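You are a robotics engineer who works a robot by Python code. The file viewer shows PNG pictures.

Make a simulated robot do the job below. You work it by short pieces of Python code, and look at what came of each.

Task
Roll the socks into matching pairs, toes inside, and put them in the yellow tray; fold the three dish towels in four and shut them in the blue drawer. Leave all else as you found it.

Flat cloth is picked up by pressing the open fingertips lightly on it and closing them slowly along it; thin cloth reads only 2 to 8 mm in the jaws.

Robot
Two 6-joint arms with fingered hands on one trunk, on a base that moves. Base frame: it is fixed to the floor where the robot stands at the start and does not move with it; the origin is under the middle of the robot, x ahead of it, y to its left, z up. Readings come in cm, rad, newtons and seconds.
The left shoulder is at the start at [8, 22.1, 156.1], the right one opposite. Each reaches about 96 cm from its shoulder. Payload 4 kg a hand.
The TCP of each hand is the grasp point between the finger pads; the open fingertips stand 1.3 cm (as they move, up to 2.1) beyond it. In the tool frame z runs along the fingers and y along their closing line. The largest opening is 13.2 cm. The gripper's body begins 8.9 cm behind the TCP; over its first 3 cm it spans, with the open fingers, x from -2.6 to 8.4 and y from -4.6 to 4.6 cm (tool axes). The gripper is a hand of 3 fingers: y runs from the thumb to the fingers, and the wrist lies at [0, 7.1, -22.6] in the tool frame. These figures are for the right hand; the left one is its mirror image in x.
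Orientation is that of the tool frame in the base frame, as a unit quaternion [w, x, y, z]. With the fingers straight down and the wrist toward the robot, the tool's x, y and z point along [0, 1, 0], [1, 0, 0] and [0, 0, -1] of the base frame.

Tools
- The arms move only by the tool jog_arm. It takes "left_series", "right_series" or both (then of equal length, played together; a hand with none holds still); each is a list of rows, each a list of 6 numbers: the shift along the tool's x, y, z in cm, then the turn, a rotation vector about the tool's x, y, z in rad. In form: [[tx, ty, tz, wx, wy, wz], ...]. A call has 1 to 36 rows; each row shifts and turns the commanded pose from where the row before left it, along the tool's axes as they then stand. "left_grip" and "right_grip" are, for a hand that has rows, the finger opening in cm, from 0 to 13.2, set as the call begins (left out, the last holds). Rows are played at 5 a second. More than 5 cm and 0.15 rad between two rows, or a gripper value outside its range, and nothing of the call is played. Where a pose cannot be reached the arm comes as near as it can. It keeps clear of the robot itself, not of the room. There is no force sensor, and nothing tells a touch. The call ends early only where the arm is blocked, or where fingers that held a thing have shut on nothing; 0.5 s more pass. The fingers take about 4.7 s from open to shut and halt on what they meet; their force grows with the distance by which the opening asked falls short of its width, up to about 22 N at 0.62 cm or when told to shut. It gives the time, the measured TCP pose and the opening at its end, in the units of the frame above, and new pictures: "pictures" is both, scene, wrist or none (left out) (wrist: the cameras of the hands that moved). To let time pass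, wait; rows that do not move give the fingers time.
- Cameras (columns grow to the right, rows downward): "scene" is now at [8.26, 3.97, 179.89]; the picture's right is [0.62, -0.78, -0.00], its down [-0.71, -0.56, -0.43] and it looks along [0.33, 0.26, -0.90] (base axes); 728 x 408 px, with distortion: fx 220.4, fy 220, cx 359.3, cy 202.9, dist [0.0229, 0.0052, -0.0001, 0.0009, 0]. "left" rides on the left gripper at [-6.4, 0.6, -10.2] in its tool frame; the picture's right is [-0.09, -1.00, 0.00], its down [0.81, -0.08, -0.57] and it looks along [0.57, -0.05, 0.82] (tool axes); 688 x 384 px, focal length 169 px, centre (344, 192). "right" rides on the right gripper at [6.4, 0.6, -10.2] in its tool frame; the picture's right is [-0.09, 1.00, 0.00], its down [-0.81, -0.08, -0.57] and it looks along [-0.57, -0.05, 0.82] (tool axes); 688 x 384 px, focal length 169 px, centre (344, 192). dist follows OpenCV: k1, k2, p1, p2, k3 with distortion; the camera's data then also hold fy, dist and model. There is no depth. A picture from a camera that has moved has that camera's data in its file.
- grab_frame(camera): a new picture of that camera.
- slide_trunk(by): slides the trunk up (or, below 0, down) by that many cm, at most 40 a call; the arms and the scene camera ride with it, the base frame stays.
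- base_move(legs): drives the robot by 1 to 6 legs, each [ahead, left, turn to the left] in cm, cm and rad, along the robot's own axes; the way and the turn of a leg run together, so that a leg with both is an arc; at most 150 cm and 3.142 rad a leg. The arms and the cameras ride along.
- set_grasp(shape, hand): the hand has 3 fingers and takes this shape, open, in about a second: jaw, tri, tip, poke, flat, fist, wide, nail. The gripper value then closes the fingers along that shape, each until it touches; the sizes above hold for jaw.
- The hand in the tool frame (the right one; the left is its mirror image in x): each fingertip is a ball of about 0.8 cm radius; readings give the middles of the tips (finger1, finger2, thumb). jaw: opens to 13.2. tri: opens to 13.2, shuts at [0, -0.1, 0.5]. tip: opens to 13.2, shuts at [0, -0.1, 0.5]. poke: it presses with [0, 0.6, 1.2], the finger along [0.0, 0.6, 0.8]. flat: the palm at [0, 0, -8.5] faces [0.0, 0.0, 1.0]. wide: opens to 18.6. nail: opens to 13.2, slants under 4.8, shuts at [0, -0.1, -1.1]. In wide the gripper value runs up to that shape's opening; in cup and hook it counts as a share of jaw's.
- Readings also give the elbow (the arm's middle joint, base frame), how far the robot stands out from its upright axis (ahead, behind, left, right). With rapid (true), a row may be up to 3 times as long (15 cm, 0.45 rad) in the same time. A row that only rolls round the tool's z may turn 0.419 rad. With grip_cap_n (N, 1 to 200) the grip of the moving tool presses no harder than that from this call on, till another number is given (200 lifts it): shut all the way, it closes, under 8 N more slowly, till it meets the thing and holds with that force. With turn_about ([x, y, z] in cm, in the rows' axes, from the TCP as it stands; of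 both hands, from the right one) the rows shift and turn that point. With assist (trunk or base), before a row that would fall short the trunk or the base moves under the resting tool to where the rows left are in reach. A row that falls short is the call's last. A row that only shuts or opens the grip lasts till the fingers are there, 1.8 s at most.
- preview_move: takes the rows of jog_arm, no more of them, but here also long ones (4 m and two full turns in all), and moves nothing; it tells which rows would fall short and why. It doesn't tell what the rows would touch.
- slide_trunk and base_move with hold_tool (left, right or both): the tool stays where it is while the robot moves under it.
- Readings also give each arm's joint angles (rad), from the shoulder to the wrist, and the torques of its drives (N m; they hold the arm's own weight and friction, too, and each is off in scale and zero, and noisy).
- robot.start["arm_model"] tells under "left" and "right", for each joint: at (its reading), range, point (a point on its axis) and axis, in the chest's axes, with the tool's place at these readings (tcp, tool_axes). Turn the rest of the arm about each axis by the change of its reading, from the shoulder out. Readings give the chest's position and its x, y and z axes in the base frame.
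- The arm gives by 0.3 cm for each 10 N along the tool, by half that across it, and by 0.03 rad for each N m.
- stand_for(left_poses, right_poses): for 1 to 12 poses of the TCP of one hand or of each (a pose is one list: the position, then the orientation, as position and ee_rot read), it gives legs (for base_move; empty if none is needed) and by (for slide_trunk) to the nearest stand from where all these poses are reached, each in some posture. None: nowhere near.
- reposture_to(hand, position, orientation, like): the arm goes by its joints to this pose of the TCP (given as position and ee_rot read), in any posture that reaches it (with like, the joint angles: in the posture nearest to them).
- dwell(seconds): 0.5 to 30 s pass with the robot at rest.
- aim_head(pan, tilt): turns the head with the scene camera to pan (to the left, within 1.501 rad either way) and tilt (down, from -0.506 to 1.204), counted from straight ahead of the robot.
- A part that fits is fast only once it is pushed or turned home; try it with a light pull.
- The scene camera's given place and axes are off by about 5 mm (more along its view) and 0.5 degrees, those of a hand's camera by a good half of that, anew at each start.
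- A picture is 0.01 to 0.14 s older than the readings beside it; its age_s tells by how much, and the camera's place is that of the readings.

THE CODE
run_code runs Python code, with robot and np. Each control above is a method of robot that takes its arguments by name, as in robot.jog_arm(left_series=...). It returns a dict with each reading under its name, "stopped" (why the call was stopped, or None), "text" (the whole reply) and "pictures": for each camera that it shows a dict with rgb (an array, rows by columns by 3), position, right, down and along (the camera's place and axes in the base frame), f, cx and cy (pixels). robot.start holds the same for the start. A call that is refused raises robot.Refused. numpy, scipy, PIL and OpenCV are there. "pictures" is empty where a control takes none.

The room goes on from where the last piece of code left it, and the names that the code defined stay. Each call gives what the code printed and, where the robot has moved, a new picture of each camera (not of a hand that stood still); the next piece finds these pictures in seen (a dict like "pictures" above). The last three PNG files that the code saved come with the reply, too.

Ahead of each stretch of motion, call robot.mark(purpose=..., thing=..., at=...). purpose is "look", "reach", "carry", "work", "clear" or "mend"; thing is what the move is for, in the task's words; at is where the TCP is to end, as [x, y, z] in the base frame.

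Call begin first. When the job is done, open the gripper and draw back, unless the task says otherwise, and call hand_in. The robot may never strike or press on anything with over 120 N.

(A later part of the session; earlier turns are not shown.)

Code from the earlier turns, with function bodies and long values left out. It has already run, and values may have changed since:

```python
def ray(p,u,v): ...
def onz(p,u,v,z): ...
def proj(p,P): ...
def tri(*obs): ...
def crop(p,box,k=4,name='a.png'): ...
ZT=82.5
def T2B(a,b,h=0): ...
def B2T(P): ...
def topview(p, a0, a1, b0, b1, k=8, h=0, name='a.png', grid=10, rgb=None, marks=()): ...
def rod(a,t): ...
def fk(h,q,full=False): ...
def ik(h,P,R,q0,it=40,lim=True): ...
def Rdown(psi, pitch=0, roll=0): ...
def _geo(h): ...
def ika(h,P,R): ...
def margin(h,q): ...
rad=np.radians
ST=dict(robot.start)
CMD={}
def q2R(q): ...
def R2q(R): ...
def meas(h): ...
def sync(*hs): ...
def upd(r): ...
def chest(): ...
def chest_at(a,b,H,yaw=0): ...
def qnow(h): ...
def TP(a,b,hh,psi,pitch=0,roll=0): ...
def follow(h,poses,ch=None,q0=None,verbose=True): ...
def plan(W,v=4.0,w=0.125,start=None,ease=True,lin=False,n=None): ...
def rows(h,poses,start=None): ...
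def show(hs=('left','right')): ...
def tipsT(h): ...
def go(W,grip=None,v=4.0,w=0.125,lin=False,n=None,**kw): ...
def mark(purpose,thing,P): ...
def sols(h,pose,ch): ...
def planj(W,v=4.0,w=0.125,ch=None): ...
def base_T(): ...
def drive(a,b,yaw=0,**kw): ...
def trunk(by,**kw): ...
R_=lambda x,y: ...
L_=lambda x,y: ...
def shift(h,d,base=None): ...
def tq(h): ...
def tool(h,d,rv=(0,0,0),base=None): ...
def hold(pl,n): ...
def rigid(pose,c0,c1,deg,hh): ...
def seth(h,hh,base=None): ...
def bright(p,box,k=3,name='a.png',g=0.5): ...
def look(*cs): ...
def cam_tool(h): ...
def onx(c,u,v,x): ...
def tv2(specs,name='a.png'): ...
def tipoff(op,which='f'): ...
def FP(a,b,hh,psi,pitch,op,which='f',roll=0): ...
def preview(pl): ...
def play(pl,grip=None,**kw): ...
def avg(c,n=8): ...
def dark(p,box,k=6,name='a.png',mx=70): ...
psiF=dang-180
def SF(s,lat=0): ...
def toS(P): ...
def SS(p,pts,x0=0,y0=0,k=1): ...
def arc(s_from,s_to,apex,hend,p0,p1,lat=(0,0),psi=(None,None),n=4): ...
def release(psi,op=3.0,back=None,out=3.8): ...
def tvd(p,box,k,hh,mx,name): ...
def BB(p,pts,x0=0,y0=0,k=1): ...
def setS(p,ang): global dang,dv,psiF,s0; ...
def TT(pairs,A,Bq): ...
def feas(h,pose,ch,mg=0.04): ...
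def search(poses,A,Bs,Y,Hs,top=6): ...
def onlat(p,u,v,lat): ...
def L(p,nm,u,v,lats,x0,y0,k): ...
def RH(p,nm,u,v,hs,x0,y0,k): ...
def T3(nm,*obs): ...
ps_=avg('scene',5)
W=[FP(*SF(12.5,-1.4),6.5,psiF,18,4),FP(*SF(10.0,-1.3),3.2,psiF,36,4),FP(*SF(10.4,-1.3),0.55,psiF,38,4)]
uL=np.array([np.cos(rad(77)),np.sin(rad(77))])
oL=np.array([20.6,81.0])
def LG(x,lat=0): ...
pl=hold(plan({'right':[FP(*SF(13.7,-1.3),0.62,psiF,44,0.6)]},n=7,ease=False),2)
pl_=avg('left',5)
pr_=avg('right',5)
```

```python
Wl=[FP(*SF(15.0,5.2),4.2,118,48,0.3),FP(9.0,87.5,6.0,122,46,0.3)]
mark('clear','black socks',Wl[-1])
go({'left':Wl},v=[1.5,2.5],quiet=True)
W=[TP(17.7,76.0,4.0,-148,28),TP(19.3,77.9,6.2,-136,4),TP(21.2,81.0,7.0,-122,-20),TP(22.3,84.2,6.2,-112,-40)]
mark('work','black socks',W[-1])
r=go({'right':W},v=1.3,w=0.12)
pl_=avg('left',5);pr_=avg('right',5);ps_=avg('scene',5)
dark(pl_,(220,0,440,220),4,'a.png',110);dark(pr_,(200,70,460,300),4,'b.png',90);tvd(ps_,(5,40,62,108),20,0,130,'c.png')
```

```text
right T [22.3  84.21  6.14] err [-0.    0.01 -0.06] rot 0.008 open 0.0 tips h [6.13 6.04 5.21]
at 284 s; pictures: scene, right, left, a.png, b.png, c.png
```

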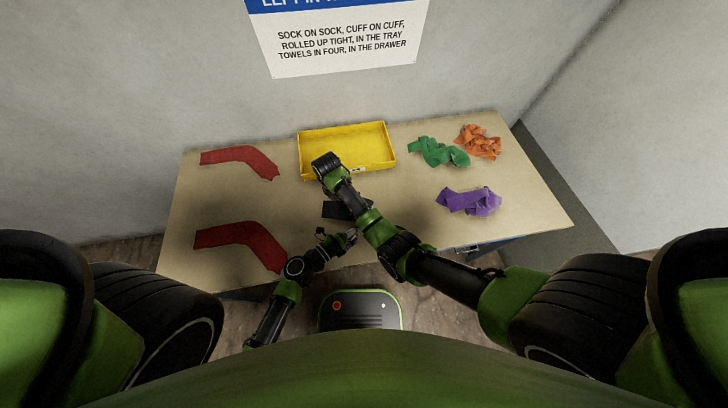

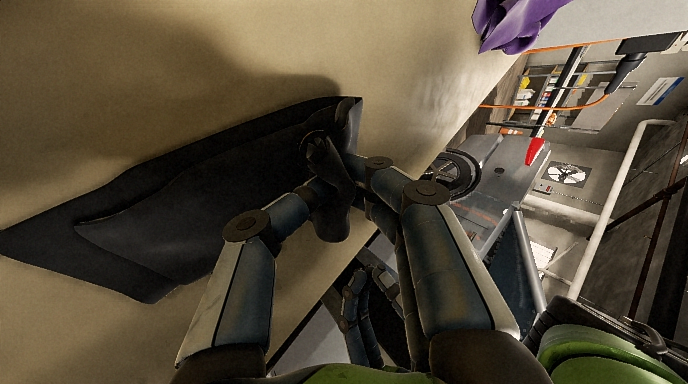

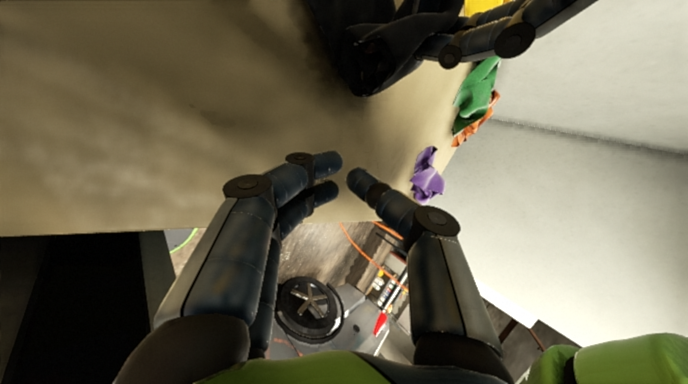

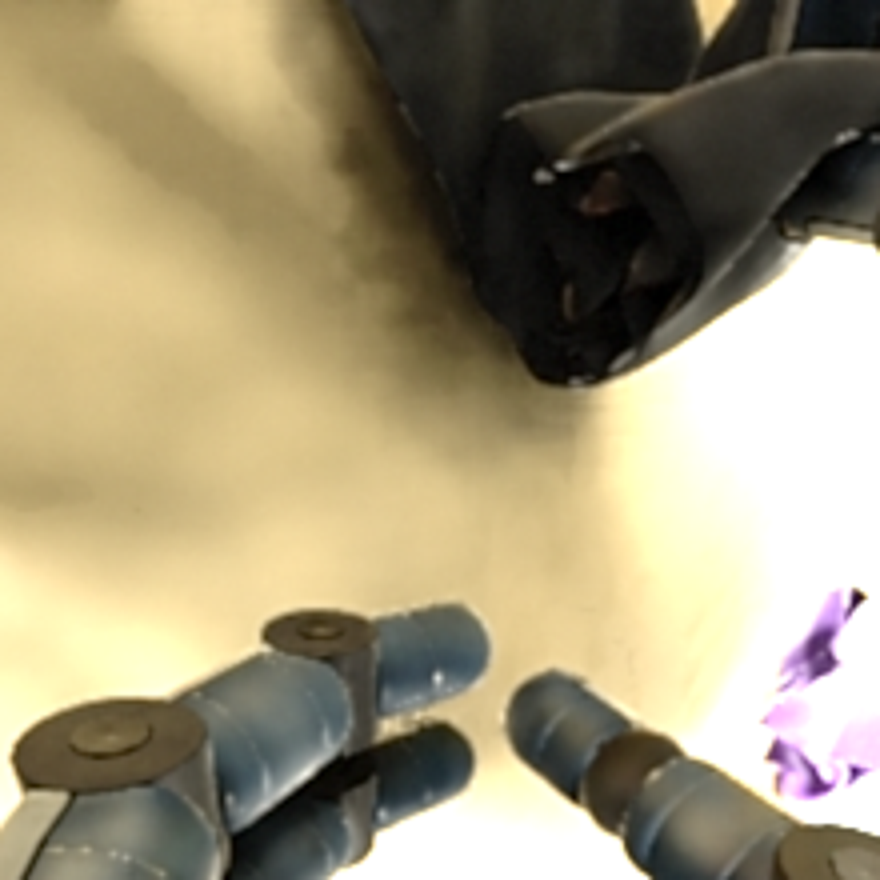

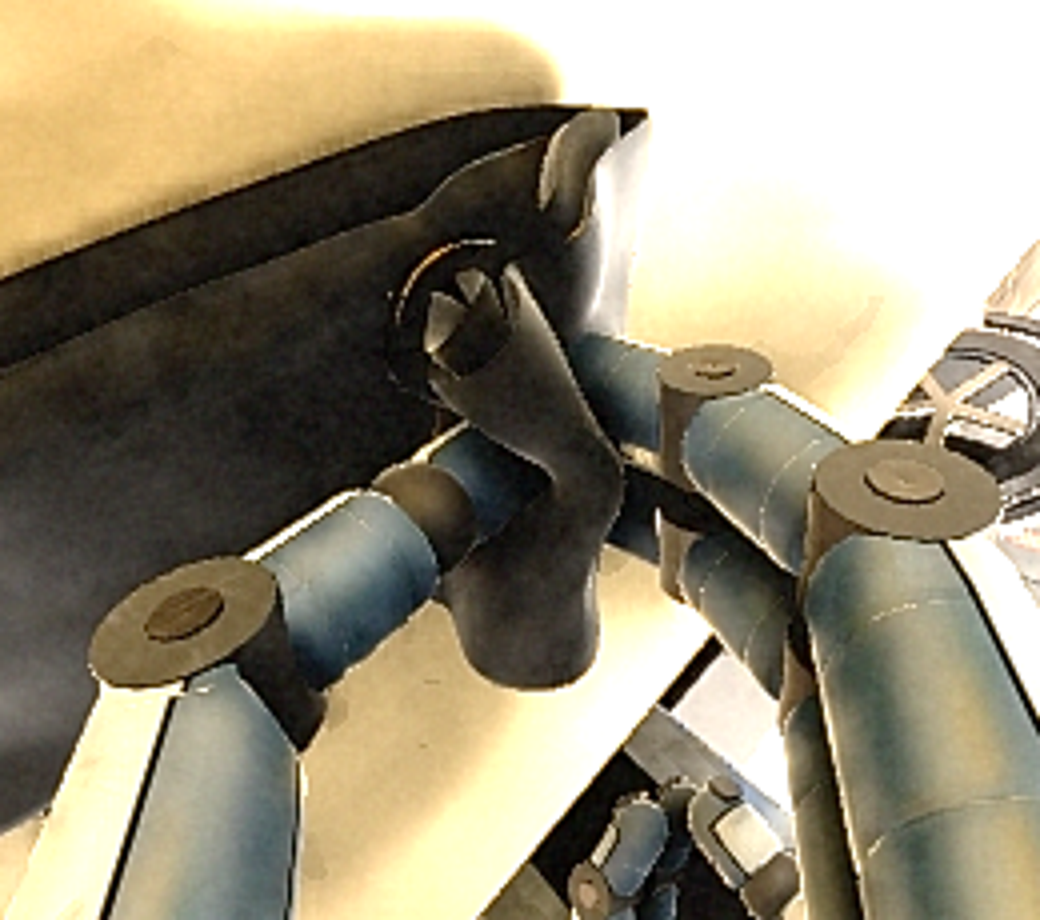

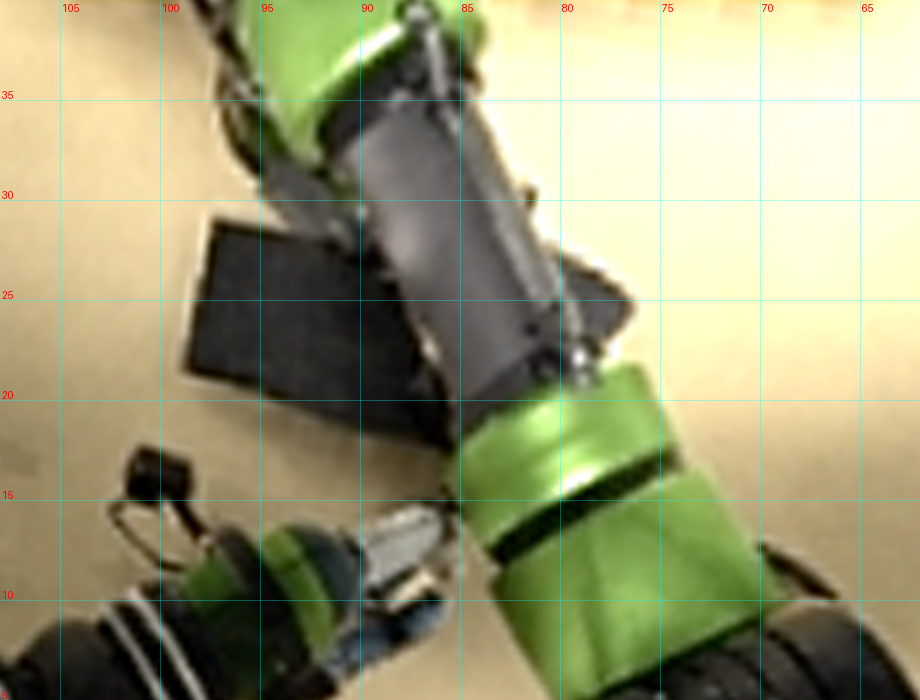

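```python
setS(oL,77);print(psiF,toS(CMD['right'][0]))
for nm,u,v in [('F?',505,120),('front',548,175),('top',640,150),('top rear',700,260),('rear',630,365),('rear low',545,380),('bottom',475,290),('centre',590,250)]:
    L(pl_,nm,u,v,(3,4,5,6),220,0,4)
for nm,u,v in [('far top',510,265),('far front',430,330),('F ring',400,310),('F ring2',480,240),('inner rear',600,115),('outer rear',645,112),('near top',530,688)]:
    L(pr_,nm,u,v,(-5,-4,-3,4.5),200,70,4)
dark(pl_,(320,0,450,110),8,'a.png',60);dark(pr_,(280,85,380,185),10,'b.png',70);tvd(pr_,(10,36,70,104),25,0,100,'c.png')
```

```text
-103 [ 3.5  -0.94]
F? [array([6.5, 3. , 1.7]), array([7.2, 4. , 2.8]), array([7.8, 5. , 3.9]), array([8.5, 6. , 5.1])]
front [array([5.5, 3. , 2.3]), array([6.3, 4. , 3.3]), array([7. , 5. , 4.4]), array([7.8, 6. , 5.5])]
top [array([5.9, 3. , 4.5]), array([6.6, 4. , 5.4]), array([7.3, 5. , 6.2]), array([8. , 6. , 7.1])]
top rear [array([4. , 3. , 5.3]), array([4.9, 4. , 6.1]), array([5.8, 5. , 6.9]), array([6.6, 6. , 7.7])]
rear [array([1.1, 3. , 2.8]), array([2.3, 4. , 3.8]), array([3.4, 5. , 4.9]), array([4.6, 6. , 5.9])]
rear low [array([ 0.1,  3. , -0.5]), array([1.3, 4. , 0.9]), array([2.6, 5. , 2.2]), array([3.8, 6. , 3.5])]
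bottom [array([ 2.8,  3. , -1.5]), array([ 3.8,  4. , -0.1]), array([4.8, 5. , 1.3]), array([5.8, 6. , 2.8])]
centre [array([4. , 3. , 2.7]), array([4.9, 4. , 3.7]), array([5.8, 5. , 4.8]), array([6.7, 6. , 5.8])]
far top [array([ 4.2, -5. ,  7. ]), array([ 2.9, -4. ,  4.7]), array([ 1.6, -3. ,  2.5]), array([ -8.3,   4.5, -14.4])]
far front [array([ 5.7, -5. ,  7.5]), array([ 4.9, -4. ,  5.4]), array([ 4. , -3. ,  3.3]), array([ -2.3,   4.5, -12.5])]
F ring [array([ 5.7, -5. ,  6.6]), array([ 4.8, -4. ,  4.2]), array([ 3.9, -3. ,  1.8]), array([ -2.6,   4.5, -16. ])]
F ring2 [array([ 3.9, -5. ,  5.8]), array([ 2.4, -4. ,  3.2]), array([ 1. , -3. ,  0.5]), array([ -9.7,   4.5, -19.1])]
inner rear [array([-1.1, -5. ,  2.9]), array([-4.1, -4. , -0.6]), array([-7. , -3. , -4.1]), array([-29.2,   4.5, -30.3])]
outer rear [array([-1.4, -5. ,  3.9]), array([-4.4, -4. ,  0.7]), array([-7.4, -3. , -2.4]), array([-30.1,   4.5, -26.3])]
near top [array([ 7.8, -5. , 12. ]), array([ 7.6, -4. , 11.3]), array([ 7.4, -3. , 10.6]), array([5.9, 4.5, 5.4])]
at 284 s; pictures: a.png, b.png, c.png
```

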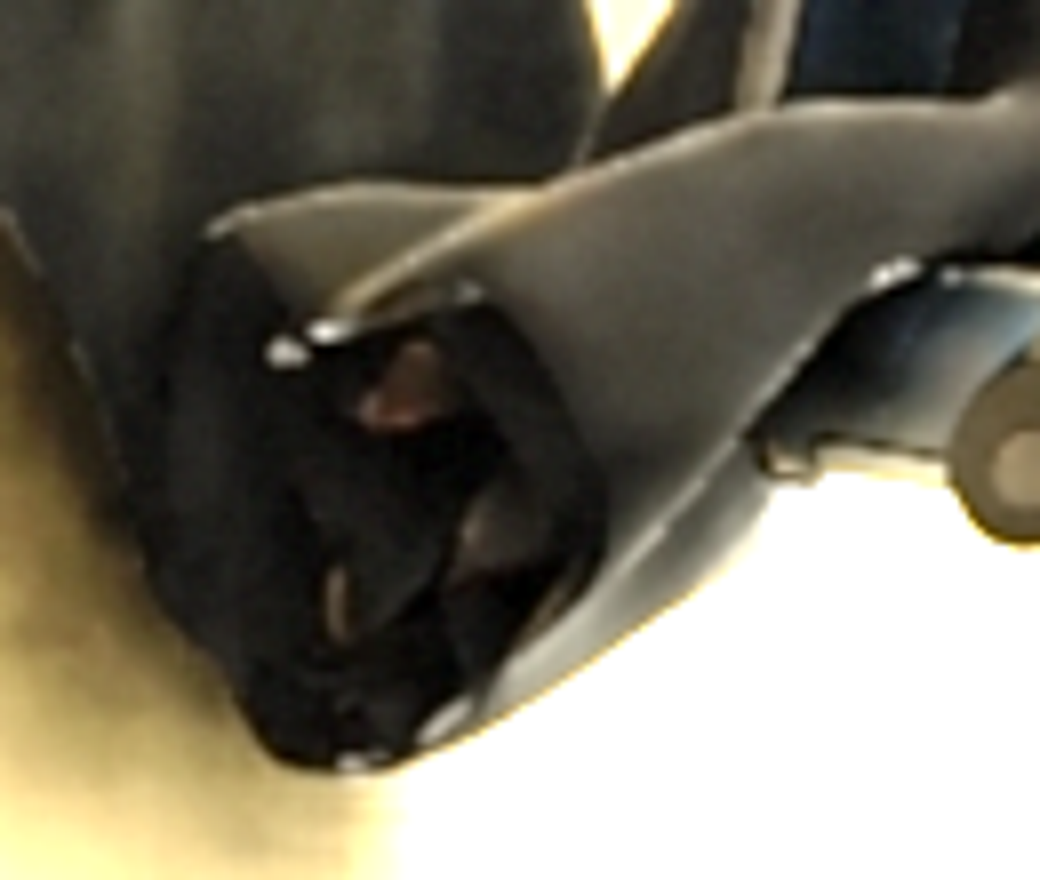

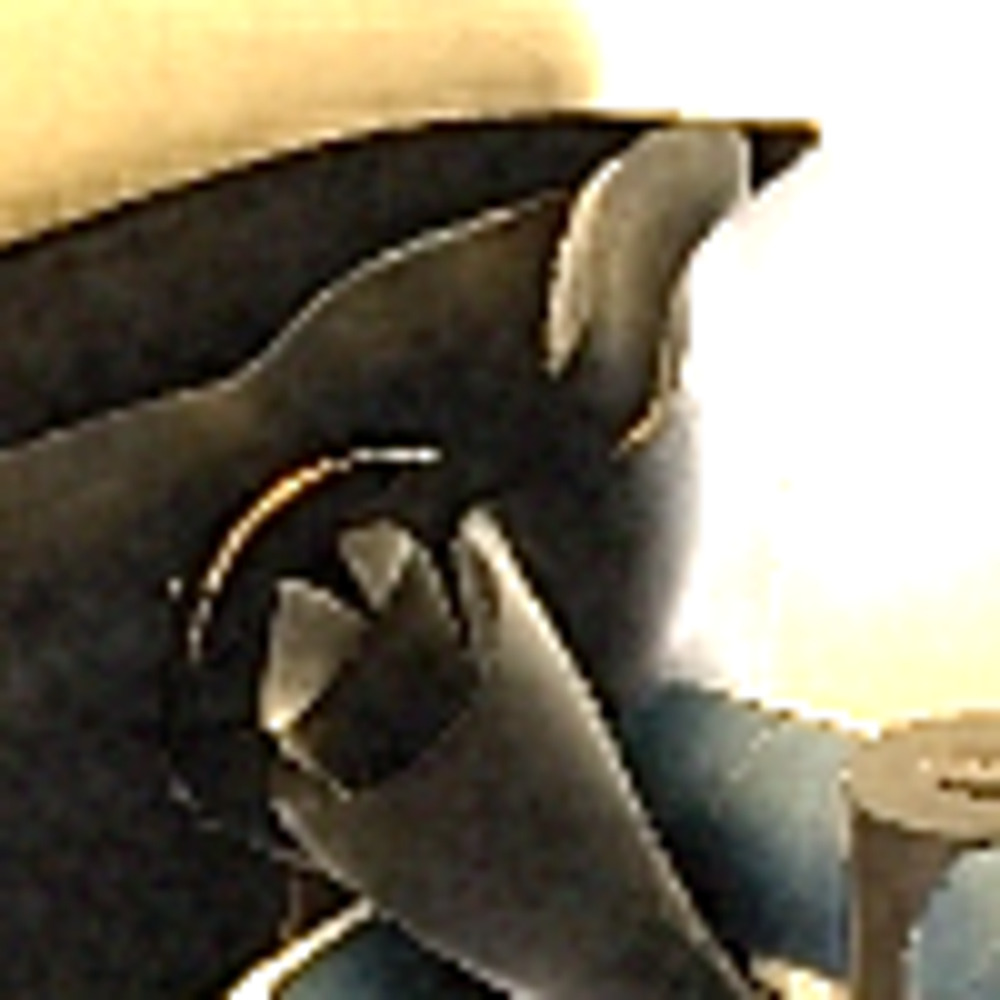

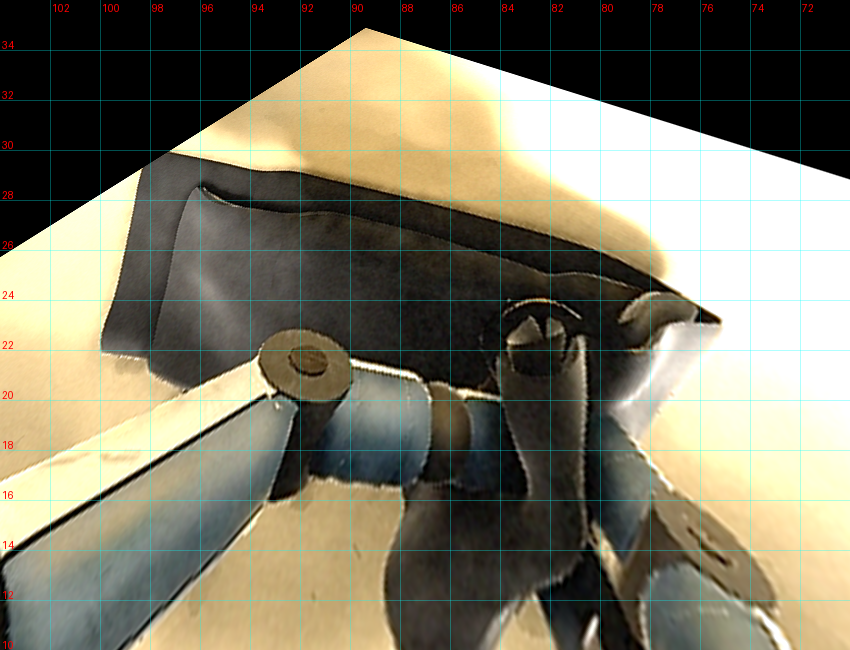

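```python
W=[TP(*SF(5.4,-0.9),5.0,-108,-47),TP(*SF(7.8,-0.9),4.0,-103,-53)]
mark('work','black socks',W[-1])
r=go({'right':W},v=1.0,w=0.1)
pl_=avg('left',5);pr_=avg('right',5);ps_=avg('scene',5)
dark(pl_,(290,0,450,110),6,'a.png',60);dark(pr_,(220,70,420,270),5,'b.png',80);tvd(ps_,(5,40,62,108),20,0,130,'c.png')
```

```text
right T [23.23 88.48  3.97] err [ 0.01  0.08 -0.03] rot 0.002 open 0.0 tips h [4.16 4.06 2.96]
at 286 s; pictures: scene, right, a.png, b.png, c.png
```

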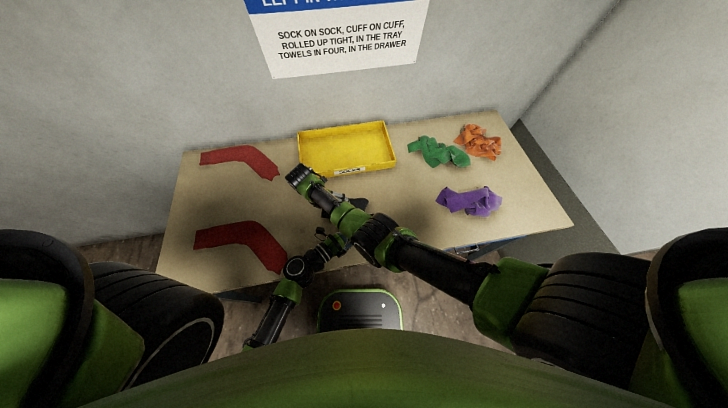

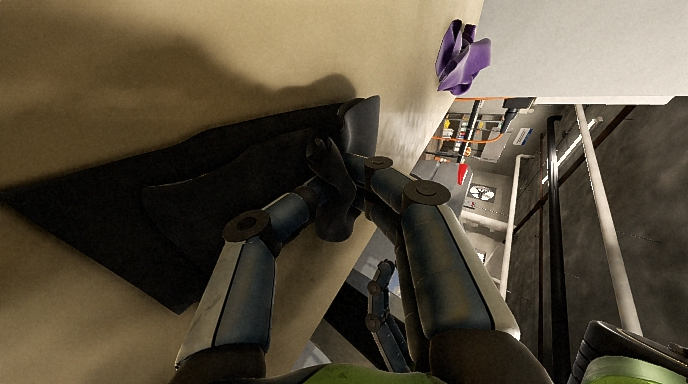

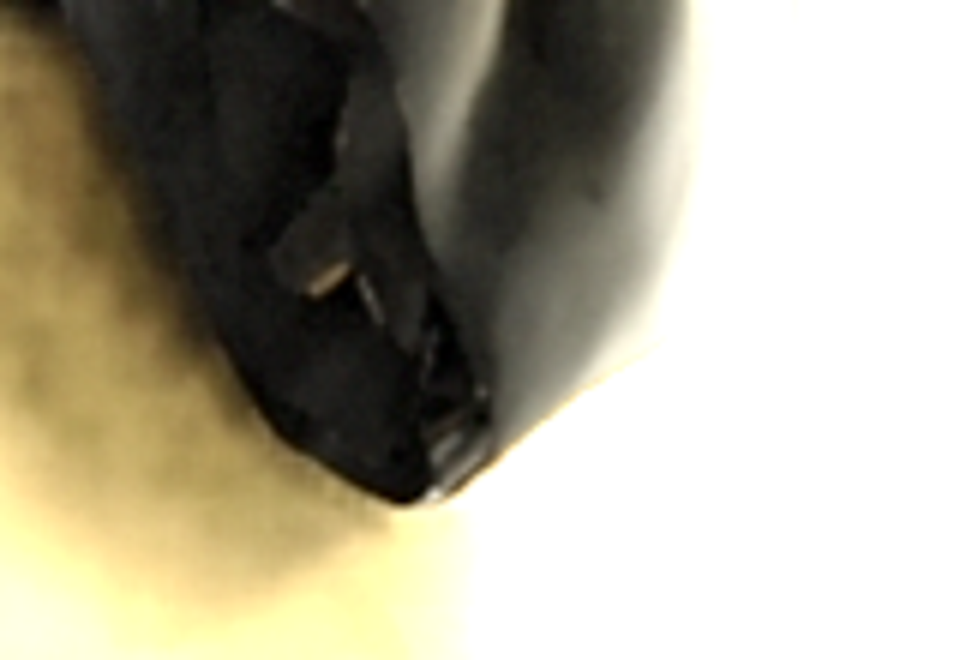

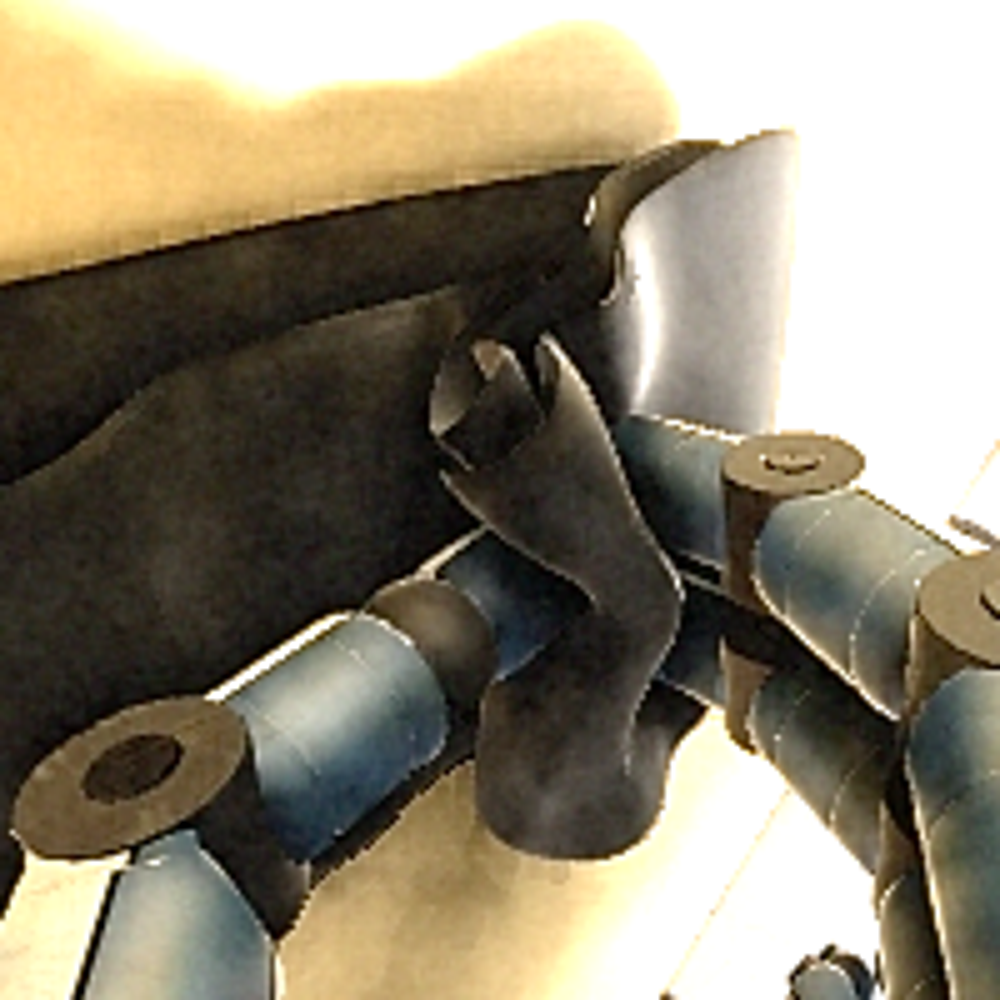

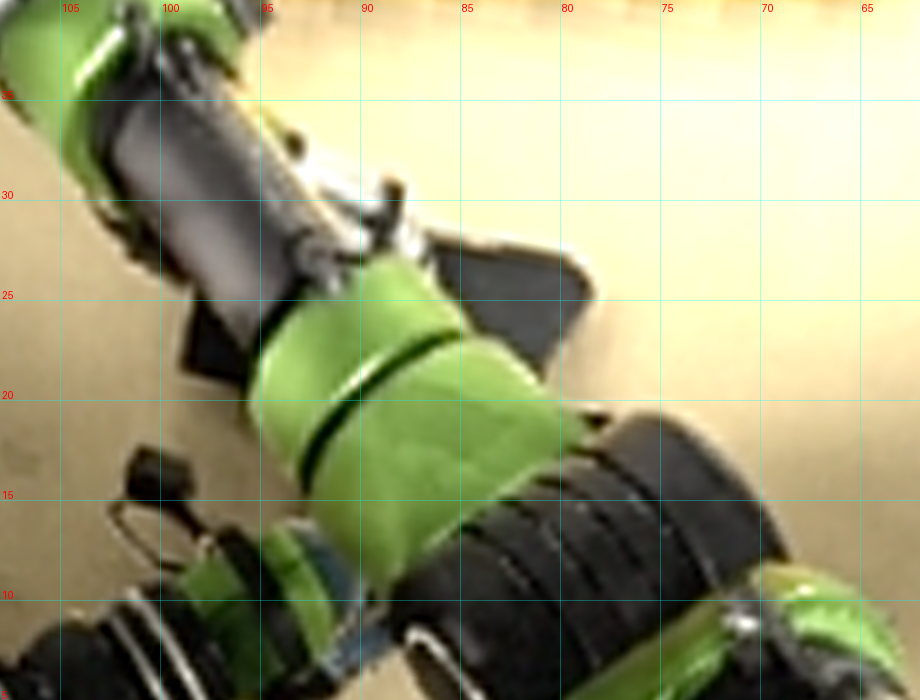

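```python
poses=[('right',TP(*SF(1,-1),2.5,-103,42)),('right',TP(*SF(19,-1),3.5,-103,-52)),('right',TP(*SF(23,-1),4,-103,-48)),('right',CMD['right']),('right',TP(48,98,4,-103,-20))]
for r_ in search(poses,[-26,-22,-18,-14],[92,96,100,104,108,112],[-0.18,0],[142,136],top=14):print(r_)
print(search(poses[:4],[-26,-22],[92,96,100,104,108],[-0.18],[142],top=10))
print(ST['robot stands out'] if 'robot stands out' in ST else [ (k,ST[k]) for k in ST if 'out' in k or 'ahead' in k])
```

```text
(0.163, -14, 100, -0.18, 142)
(0.158, -18, 100, 0, 142)
(0.084, -14, 104, -0.18, 142)
(np.float64(0.064), -18, 96, 0, 142)
(0.058, -18, 104, 0, 142)
(np.float64(0.053), -14, 92, 0, 142)
(np.float64(0.038), -14, 100, 0, 142)
(0.033, -18, 100, -0.18, 136)
(np.float64(0.032), -22, 108, 0, 142)
(0.03, -22, 100, 0, 136)
(0.027, -18, 108, -0.18, 136)
(0.027, -18, 104, -0.18, 136)
(0.025, -22, 104, 0, 136)
(0.024, -14, 92, -0.18, 136)
[(0.197, -22, 104, -0.18, 142), (np.float64(0.177), -22, 100, -0.18, 142), (0.17, -26, 108, -0.18, 142), (0.118, -22, 108, -0.18, 142), (np.float64(0.055), -26, 104, -0.18, 142), (-9, -22, 96, -0.18, 142), (-9, -22, 92, -0.18, 142), (-9, -26, 100, -0.18, 142), (-9, -26, 96, -0.18, 142), (-9, -26, 92, -0.18, 142)]
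[('stands out', [59.0, 29.0, 35.0, 32.0]), ("left joints allow a turn about the tool's z of", [5.585, -0.349]), ("right joints allow a turn about the tool's z of", [0.524, -0.524]), ('right hand out of reach, approached as far as the arm can', "row 3 (row 3: the arm would meet the robot's body; short by 0.4 cm and 0.07 rad)")]
at 286 s; pictures: none, as the robot has not moved
```

```python
t=toS(T2B(*tipsT('right')[2]));print(t)
x0=t[0]
mark('clear','black socks',TP(*SF(6,-1),11,-103,0))
pl=plan({'right':[FP(*SF(x0+0.6,-0.9),2.4,-103,-52,2.5,'t')],'left':[FP(7.5,92,8.5,120,42,0.3)]},n=6,ease=False)
play(pl,grip={'right':2.5},quiet=True)
Wr=[FP(*SF(x0+3.0,-0.9),2.6,-103,-48,2.5,'t'),FP(*SF(x0+4.4,-0.9),6.5,-103,-32,2.5,'t'),TP(*SF(6,-1),11,-103,0)]
Wl=[FP(6.5,96,10.5,117,38,0.3),FP(6,101,13,112,30,0.3),FP(6,108,16,105,20,0.3)]
r=go({'right':Wr,'left':Wl},v=[1.5,1.8,2.5])
pl_=avg('left',3);pr_=avg('right',5);ps_=avg('scene',5)
dark(pr_,(220,60,460,290),4,'b.png',80);tvd(ps_,(5,40,62,108),20,0,130,'c.png')
```

```text
[ 8.15 -0.85]
left hand would fall short: row 3, 4, 5, 6, 7, 8, 9, 10, 11, 12 (row 3: the arm would meet the robot's body; short by 0.4 cm and 0.0 rad; the last pose is in reach with the trunk moved by -45.0 cm; with assist the robot looks for a place from which the rows are in reach)
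right n 12 margins [1.08 1.38 0.76 2.25 0.36 0.59] maxstep 0.15 end [-0.43  0.23  1.73  0.61 -1.59  2.18] min|q6| 1.57
left n 12 margins [1.19 0.43 0.09 1.42 0.03 1.14] maxstep 0.13 end [ 0.68 -0.46  2.47  1.16 -1.98  1.87] min|q6| 0.88
Traceback (most recent call last):
  File "code105", line 8, in <module>
    r=go({'right':Wr,'left':Wl},v=[1.5,1.8,2.5])
  File "code8", line 88, in go
    def go(W,grip=None,v=4.0,w=0.125,lin=False,n=None,**kw): return play(plan(W,v,w,lin=lin,n=n),grip,**kw)
                                                                    ~~~~^^^^^^^^^^^^^^^^^^^^^^^^^^^^^^^^^^^
  File "code31", line 12, in play
    raise RuntimeError('preview says short')
RuntimeError: preview says short
at 288 s; pictures: scene, right, left
```

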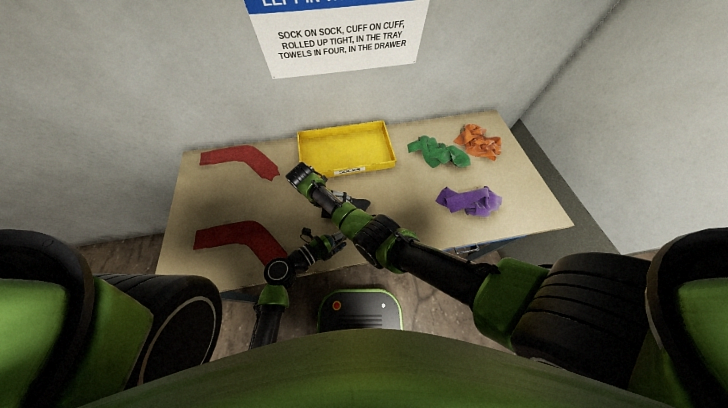

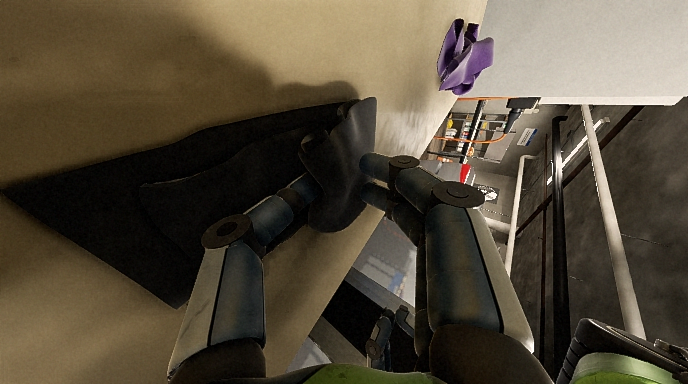

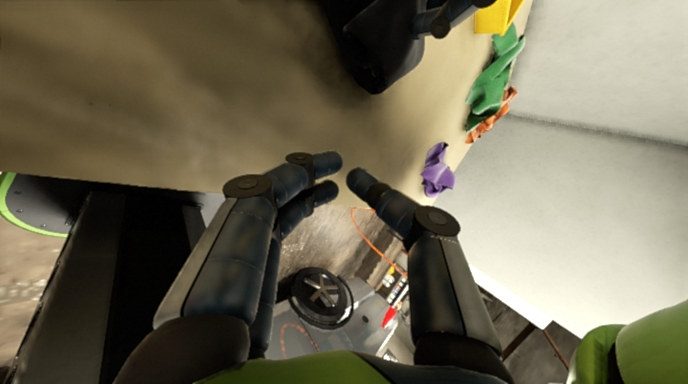

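```python
Wr=[FP(*SF(x0+3.2,-0.9),2.6,-103,-48,2.5,'t'),FP(*SF(x0+4.6,-0.9),6.5,-103,-32,2.5,'t'),TP(*SF(6,-1),11,-103,0)]
Wl=[FP(8.3,94.5,8.5,118,40,0.3),FP(10.5,100,9.0,112,35,0.3),FP(15.5,110,10,102,30,0.3)]
pl=plan({'right':Wr,'left':Wl},v=[1.6,2.2,3]);print(preview(pl));follow('left',pl['left'])
r=play(pl)
pl_=avg('left',3);pr_=avg('right',5);ps_=avg('scene',5)
dark(pr_,(220,60,460,290),4,'b.png',80);tvd(ps_,(5,40,62,108),20,0,130,'c.png')
```

```text
left hand would fall short: row 3, 4, 5, 6, 7, 8, 9, 10 (row 3: the arm would meet the robot's body; short by 1.4 cm and 0.035 rad; another posture of the arm reaches the last pose; with assist the robot looks for a place from which the rows are in reach)
False
left n 10 margins [1.19 0.46 0.38 1.41 0.08 1.28] maxstep 0.16 end [ 0.68 -0.2   2.02  1.29 -1.92  1.72] min|q6| 0.90
left hand would fall short: row 3, 4, 5, 6, 7, 8, 9, 10 (row 3: the arm would meet the robot's body; short by 1.4 cm and 0.035 rad; another posture of the arm reaches the last pose; with assist the robot looks for a place from which the rows are in reach)
right n 10 margins [1.08 1.38 0.75 2.25 0.36 0.59] maxstep 0.17 end [-0.43  0.23  1.73  0.61 -1.59  2.18] min|q6| 1.56
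left n 10 margins [1.19 0.46 0.38 1.41 0.08 1.28] maxstep 0.16 end [ 0.68 -0.2   2.02  1.29 -1.92  1.72] min|q6| 0.90
Traceback (most recent call last):
  File "code106", line 4, in <module>
    r=play(pl)
  File "code31", line 12, in play
    raise RuntimeError('preview says short')
RuntimeError: preview says short
at 288 s; pictures: scene
```

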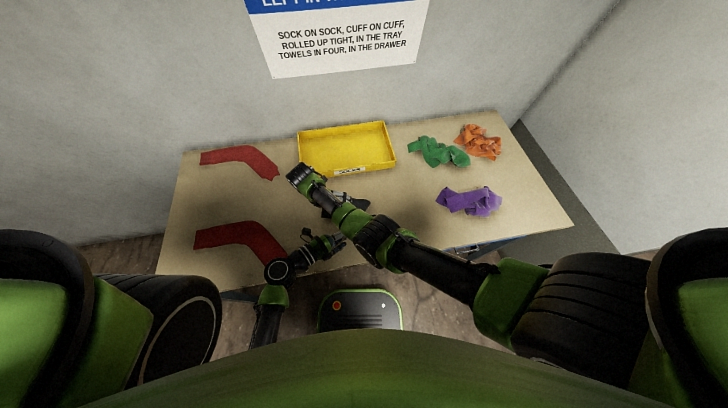

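```python
r=go({'right':Wr},v=[1.6,2.2,3])
pl_=avg('left',3);pr_=avg('right',5);ps_=avg('scene',5)
dark(pr_,(220,60,460,290),4,'b.png',80);tvd(ps_,(5,40,62,108),20,0,130,'c.png');dark(pl_,(290,0,450,110),6,'a.png',70)
for Wl in ([FP(15,98,10,115,36,0.3),FP(22,112,12,102,25,0.3)],[FP(16,97,10,115,40,0.3),FP(24,110,12,105,30,0.3)]):
    pl=plan({'left':Wl});print(preview(pl));follow('left',pl['left'])
```

```text
right T [22.9  86.54 11.07] err [-0.03 -0.08  0.07] rot 0.003 open 2.55 tips h [10.6  10.56 10.59]
left hand would fall short: row 3, 4, 5, 6, 7, 8 (row 3: the arm would meet the robot's body; short by 2.5 cm and 0.035 rad; another posture of the arm reaches the last pose; with assist the robot looks for a place from which the rows are in reach)
False
left n 8 margins [1.26 0.5  0.39 1.45 0.1  1.17] maxstep 0.19 end [ 0.61 -0.01  1.94  1.22 -1.9   1.81] min|q6| 0.95
left hand would fall short: row 3, 4, 5, 6, 7, 8 (row 3: the arm would meet the robot's body; short by 1.5 cm and 0.017 rad; another posture of the arm reaches the last pose; with assist the robot looks for a place from which the rows are in reach)
False
left n 8 margins [1.29 0.5  0.39 1.43 0.21 1.18] maxstep 0.17 end [ 0.58 -0.01  1.89  1.27 -1.8   1.82] min|q6| 0.94
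at 291 s; pictures: scene, right, b.png, c.png, a.png
```

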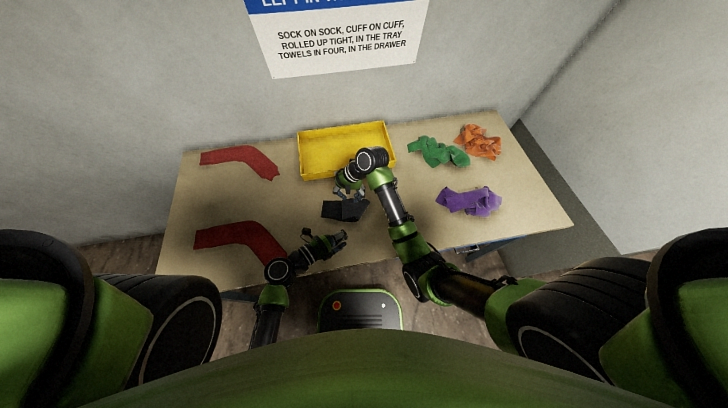

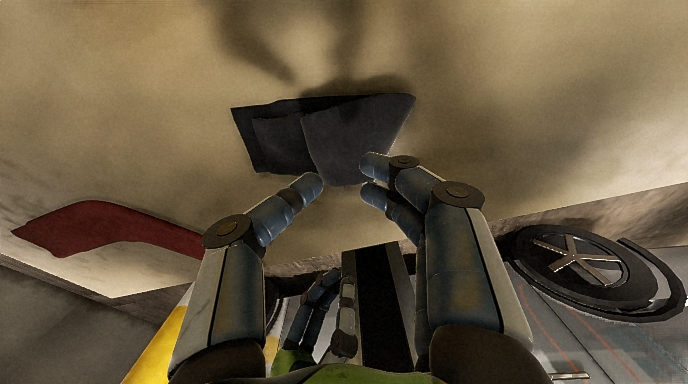

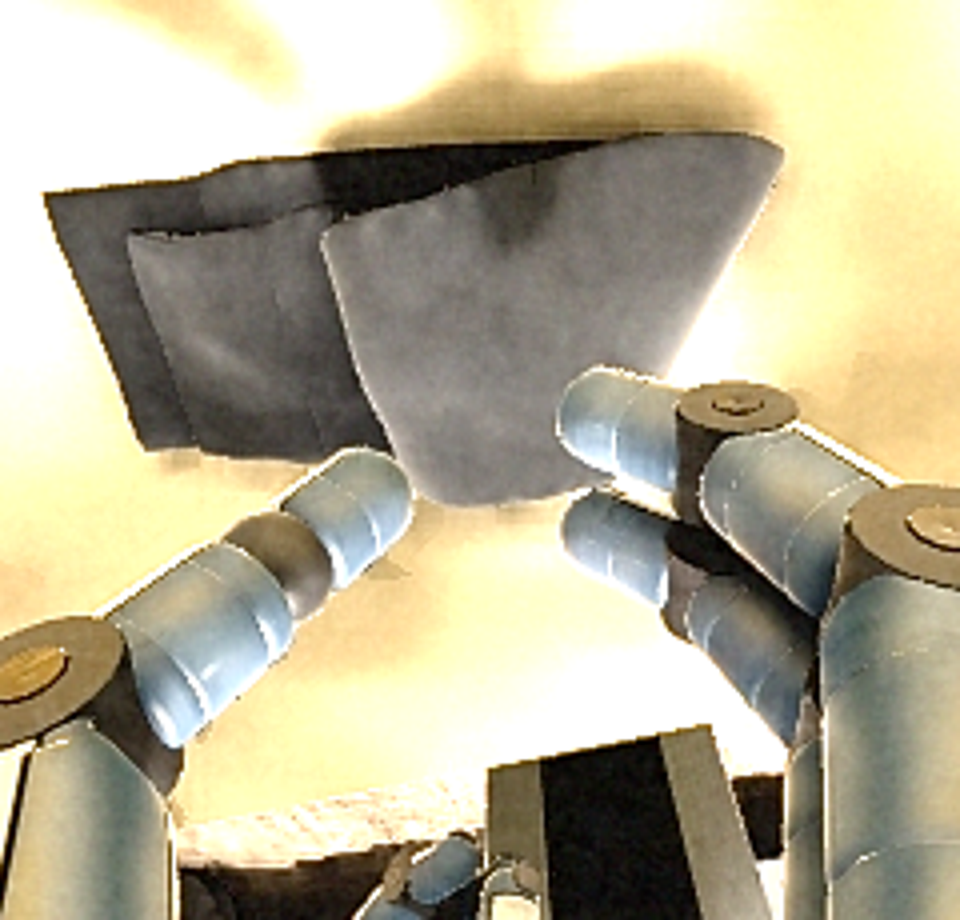

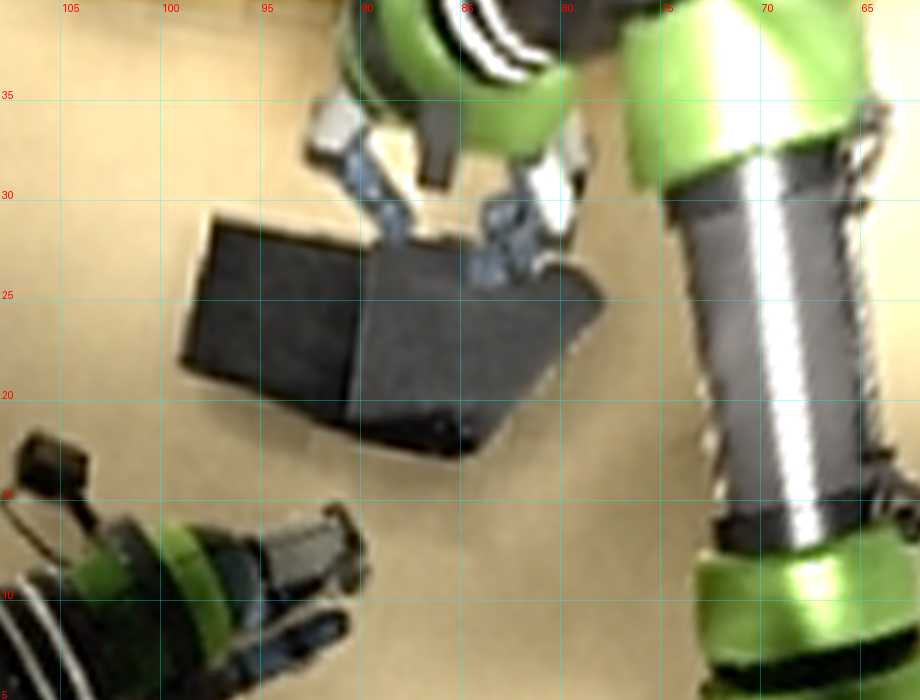

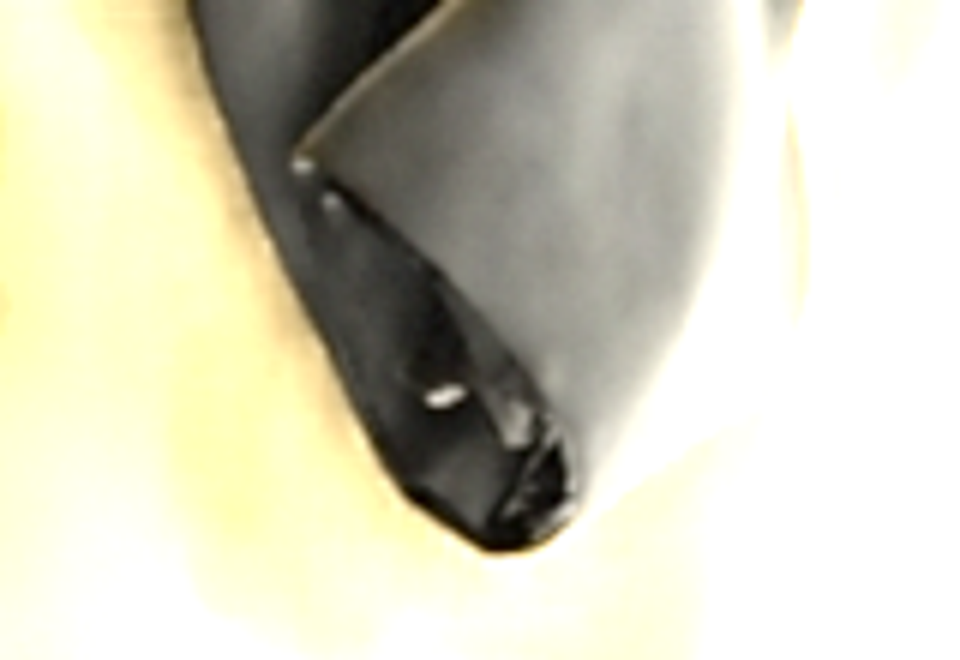

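```python
for nm,u,v in [('front far',325,235),('top far',450,188),('top far2',600,143),('heel',700,133),('rear far',783,152),('rear mid',680,360),('front mid',360,380),('front near',420,490),('top near',480,505),('cuff out',45,195),('cuff in',145,450),('cuff2 out',130,235),('cuff2 in',200,455)]:
    RH(pr_,nm,u,v,(0,1.5,3,4.5),220,60,4)
print()
for nm,u,v in [('front near',300,163),('top near',440,275),('top rear',565,440),('rear',510,550),('bottom',400,485),('F',440,395)]:
    L(pl_,nm,u,v,(4,4.5,5),290,0,6)
for nm,u,v in [('top far',730,60),('top mid',700,250)]:
    L(pl_,nm,u,v,(-4,-2,0,2),290,0,6)
dark(ps_,(310,180,390,235),12,'a.png',100)
```

```text
front far [array([10.7, -3.5,  0. ]), array([10.4, -3.8,  1.5]), array([10. , -4.1,  3. ]), array([ 9.6, -4.3,  4.5])]
top far [array([ 6.9, -4.4,  0. ]), array([ 6.8, -4.6,  1.5]), array([ 6.7, -4.8,  3. ]), array([ 6.6, -5.1,  4.5])]
top far2 [array([ 2.7, -5.1,  0. ]), array([ 2.9, -5.3,  1.5]), array([ 3.1, -5.5,  3. ]), array([ 3.2, -5.6,  4.5])]
heel [array([-0. , -5.1,  0. ]), array([ 0.3, -5.3,  1.5]), array([ 0.7, -5.5,  3. ]), array([ 1.1, -5.6,  4.5])]
rear far [array([-2.4, -4.5,  0. ]), array([-1.8, -4.7,  1.5]), array([-1.3, -4.9,  3. ]), array([-0.7, -5.1,  4.5])]
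rear mid [array([0.1, 1.3, 0. ]), array([0.5, 0.7, 1.5]), array([0.8, 0.1, 3. ]), array([ 1.2, -0.5,  4.5])]
front mid [array([10.7,  1. ,  0. ]), array([10.3,  0.4,  1.5]), array([ 9.9, -0.2,  3. ]), array([ 9.5, -0.8,  4.5])]
front near [array([9.3, 5.5, 0. ]), array([9.1, 4.6, 1.5]), array([8.8, 3.7, 3. ]), array([8.5, 2.8, 4.5])]
top near [array([7.2, 6.4, 0. ]), array([7.1, 5.4, 1.5]), array([6.9, 4.4, 3. ]), array([6.8, 3.4, 4.5])]
cuff out [array([18.5, -5.3,  0. ]), array([17.5, -5.4,  1.5]), array([16.6, -5.6,  3. ]), array([15.7, -5.7,  4.5])]
cuff in [array([18.8,  2.9,  0. ]), array([17.9,  2.2,  1.5]), array([16.9,  1.5,  3. ]), array([16. ,  0.7,  4.5])]
cuff2 out [array([16.5, -4. ,  0. ]), array([15.7, -4.3,  1.5]), array([14.9, -4.5,  3. ]), array([14.1, -4.8,  4.5])]
cuff2 in [array([16.9,  3.3,  0. ]), array([16.1,  2.6,  1.5]), array([15.3,  1.8,  3. ]), array([14.5,  1. ,  4.5])]

front near [array([9.5, 4. , 1. ]), array([9.9, 4.5, 1.7]), array([10.2,  5. ,  2.4])]
top near [array([7.9, 4. , 3. ]), array([8.3, 4.5, 3.6]), array([8.7, 5. , 4.2])]
top rear [array([5.3, 4. , 4.4]), array([5.8, 4.5, 4.9]), array([6.3, 5. , 5.5])]
rear [array([2.6, 4. , 2.1]), array([3.3, 4.5, 2.7]), array([3.9, 5. , 3.4])]
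bottom [array([ 3.8,  4. , -0.3]), array([4.4, 4.5, 0.5]), array([5. , 5. , 1.2])]
F [array([5.9, 4. , 1.9]), array([6.4, 4.5, 2.6]), array([6.9, 5. , 3.2])]
top far [array([ 5. , -4. ,  2.1]), array([ 6.3, -2. ,  3.6]), array([7.5, 0. , 5.1]), array([8.8, 2. , 6.6])]
top mid [array([ 1.9, -4. ,  0.9]), array([ 3.4, -2. ,  2.5]), array([ 5. , -0. ,  4.2]), array([6.6, 2. , 5.8])]
at 291 s; pictures: a.png
```

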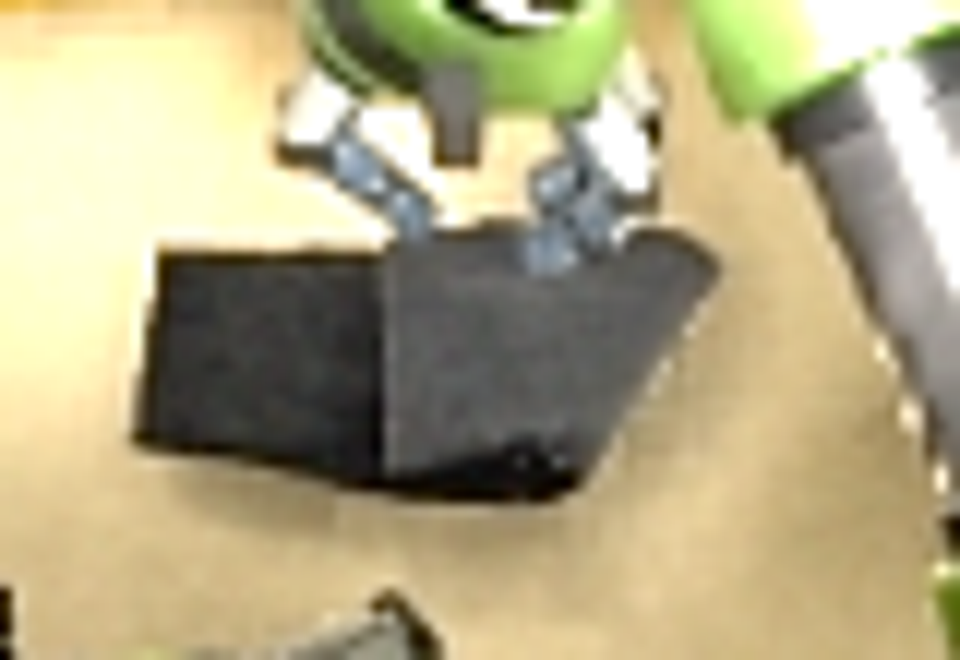

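```python
poses=[('right',CMD['right']),('right',TP(*SF(2,0),2.2,-103,17)),('right',TP(*SF(5,0),2,-103,43)),('right',TP(*SF(17,0),4,-103,-52)),('right',TP(*SF(21,0),3.5,-103,-48)),('right',TP(*SF(12,0),2,-103,43)),
 ('right',TP(50,78,9,-100,-20)),('right',TP(50,74,2.5,-100,40))]
for r_ in search(poses,[-22,-20,-18,-16,-14],[94,97,100,103,106],[-0.3,-0.18,-0.08,0],[142,138],top=12):print(r_)
for p in poses: print(round(feas('right',p[1],chest_at(-18,100,142,-0.08)),2),sols('right',p[1],chest_at(-18,100,142,-0.08))[:1])
```

```text
(0.126, -14, 94, -0.08, 138)
(0.123, -16, 94, 0, 138)
(0.098, -14, 97, -0.08, 138)
(np.float64(0.092), -14, 94, 0, 142)
(np.float64(0.089), -16, 97, 0, 138)
(np.float64(0.083), -14, 94, 0, 138)
(np.float64(0.013), -16, 94, -0.08, 138)
(np.float64(0.006), -14, 97, 0, 138)
(np.float64(-0.013), -14, 103, 0, 138)
(np.float64(-0.013), -14, 100, -0.08, 138)
(np.float64(-0.016), -14, 94, -0.18, 138)
(np.float64(-0.027), -14, 100, 0, 138)
0.27 [array([-0.15, -0.07,  2.1 ,  0.67, -1.74,  2.09])]
0.27 [array([ 0.16, -0.19,  1.86,  1.  , -1.64,  1.65])]
0.27 [array([ 0.29, -0.16,  1.6 ,  1.43, -1.7 ,  1.42])]
0.24 [array([-0.78,  0.38,  1.23, -0.13, -1.77,  2.48])]
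0.32 [array([-0.81,  0.44,  1.13, -0.08, -1.69,  2.52])]
0.31 [array([ 0.07, -0.16,  1.6 ,  1.46, -1.48,  1.45])]
0.45 [array([-0.11,  0.73,  0.9 ,  0.34, -1.56,  1.78])]
-9 []
at 291 s; pictures: none, as the robot has not moved
```

```python
ch=chest_at(-16.5,97.5,142.1,-0.05)
for p in poses[:6]+[('right',TP(49,86,9,-100,-20)),('right',TP(49,82,2.5,-100,40)),('right',TP(49,86,2.5,-100,40))]: print(round(feas('right',p[1],ch),2),sols('right',p[1],ch)[:1])
mark('reach','black socks',CMD['right'])
r=drive(-16.5,97.5,-0.05,hold_tool='right');show();print(tipsT('left'))
```

```text
0.31 [array([-0.2 , -0.12,  2.15,  0.65, -1.69,  2.14])]
0.25 [array([ 0.13, -0.26,  1.92,  0.99, -1.58,  1.67])]
0.2 [array([ 0.28, -0.23,  1.66,  1.44, -1.65,  1.42])]
0.23 [array([-0.81,  0.38,  1.23, -0.12, -1.77,  2.55])]
0.32 [array([-0.84,  0.45,  1.13, -0.07, -1.69,  2.58])]
0.31 [array([ 0.03, -0.23,  1.66,  1.47, -1.41,  1.45])]
0.45 [array([-0.25,  0.66,  1.03,  0.33, -1.56,  1.96])]
-9 []
0.01 [array([ 0.1 ,  0.68,  0.46,  1.42, -1.48,  1.15])]
base [-16.56  97.73  -0.05]
left T [ 16.83 102.01   9.64] err [0. 0. 0.] rot 0.000 open 0.31 tips h [ 8.69  8.59 10.09]
right T [22.76 86.54 11.02] err [0. 0. 0.] rot 0.000 open 2.55 tips h [10.55 10.5  10.55]
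[[ 17.56 103.1    8.69]
 [ 15.6  101.6    8.59]
 [ 17.5  101.18  10.09]]
at 294 s; pictures: scene, left
```

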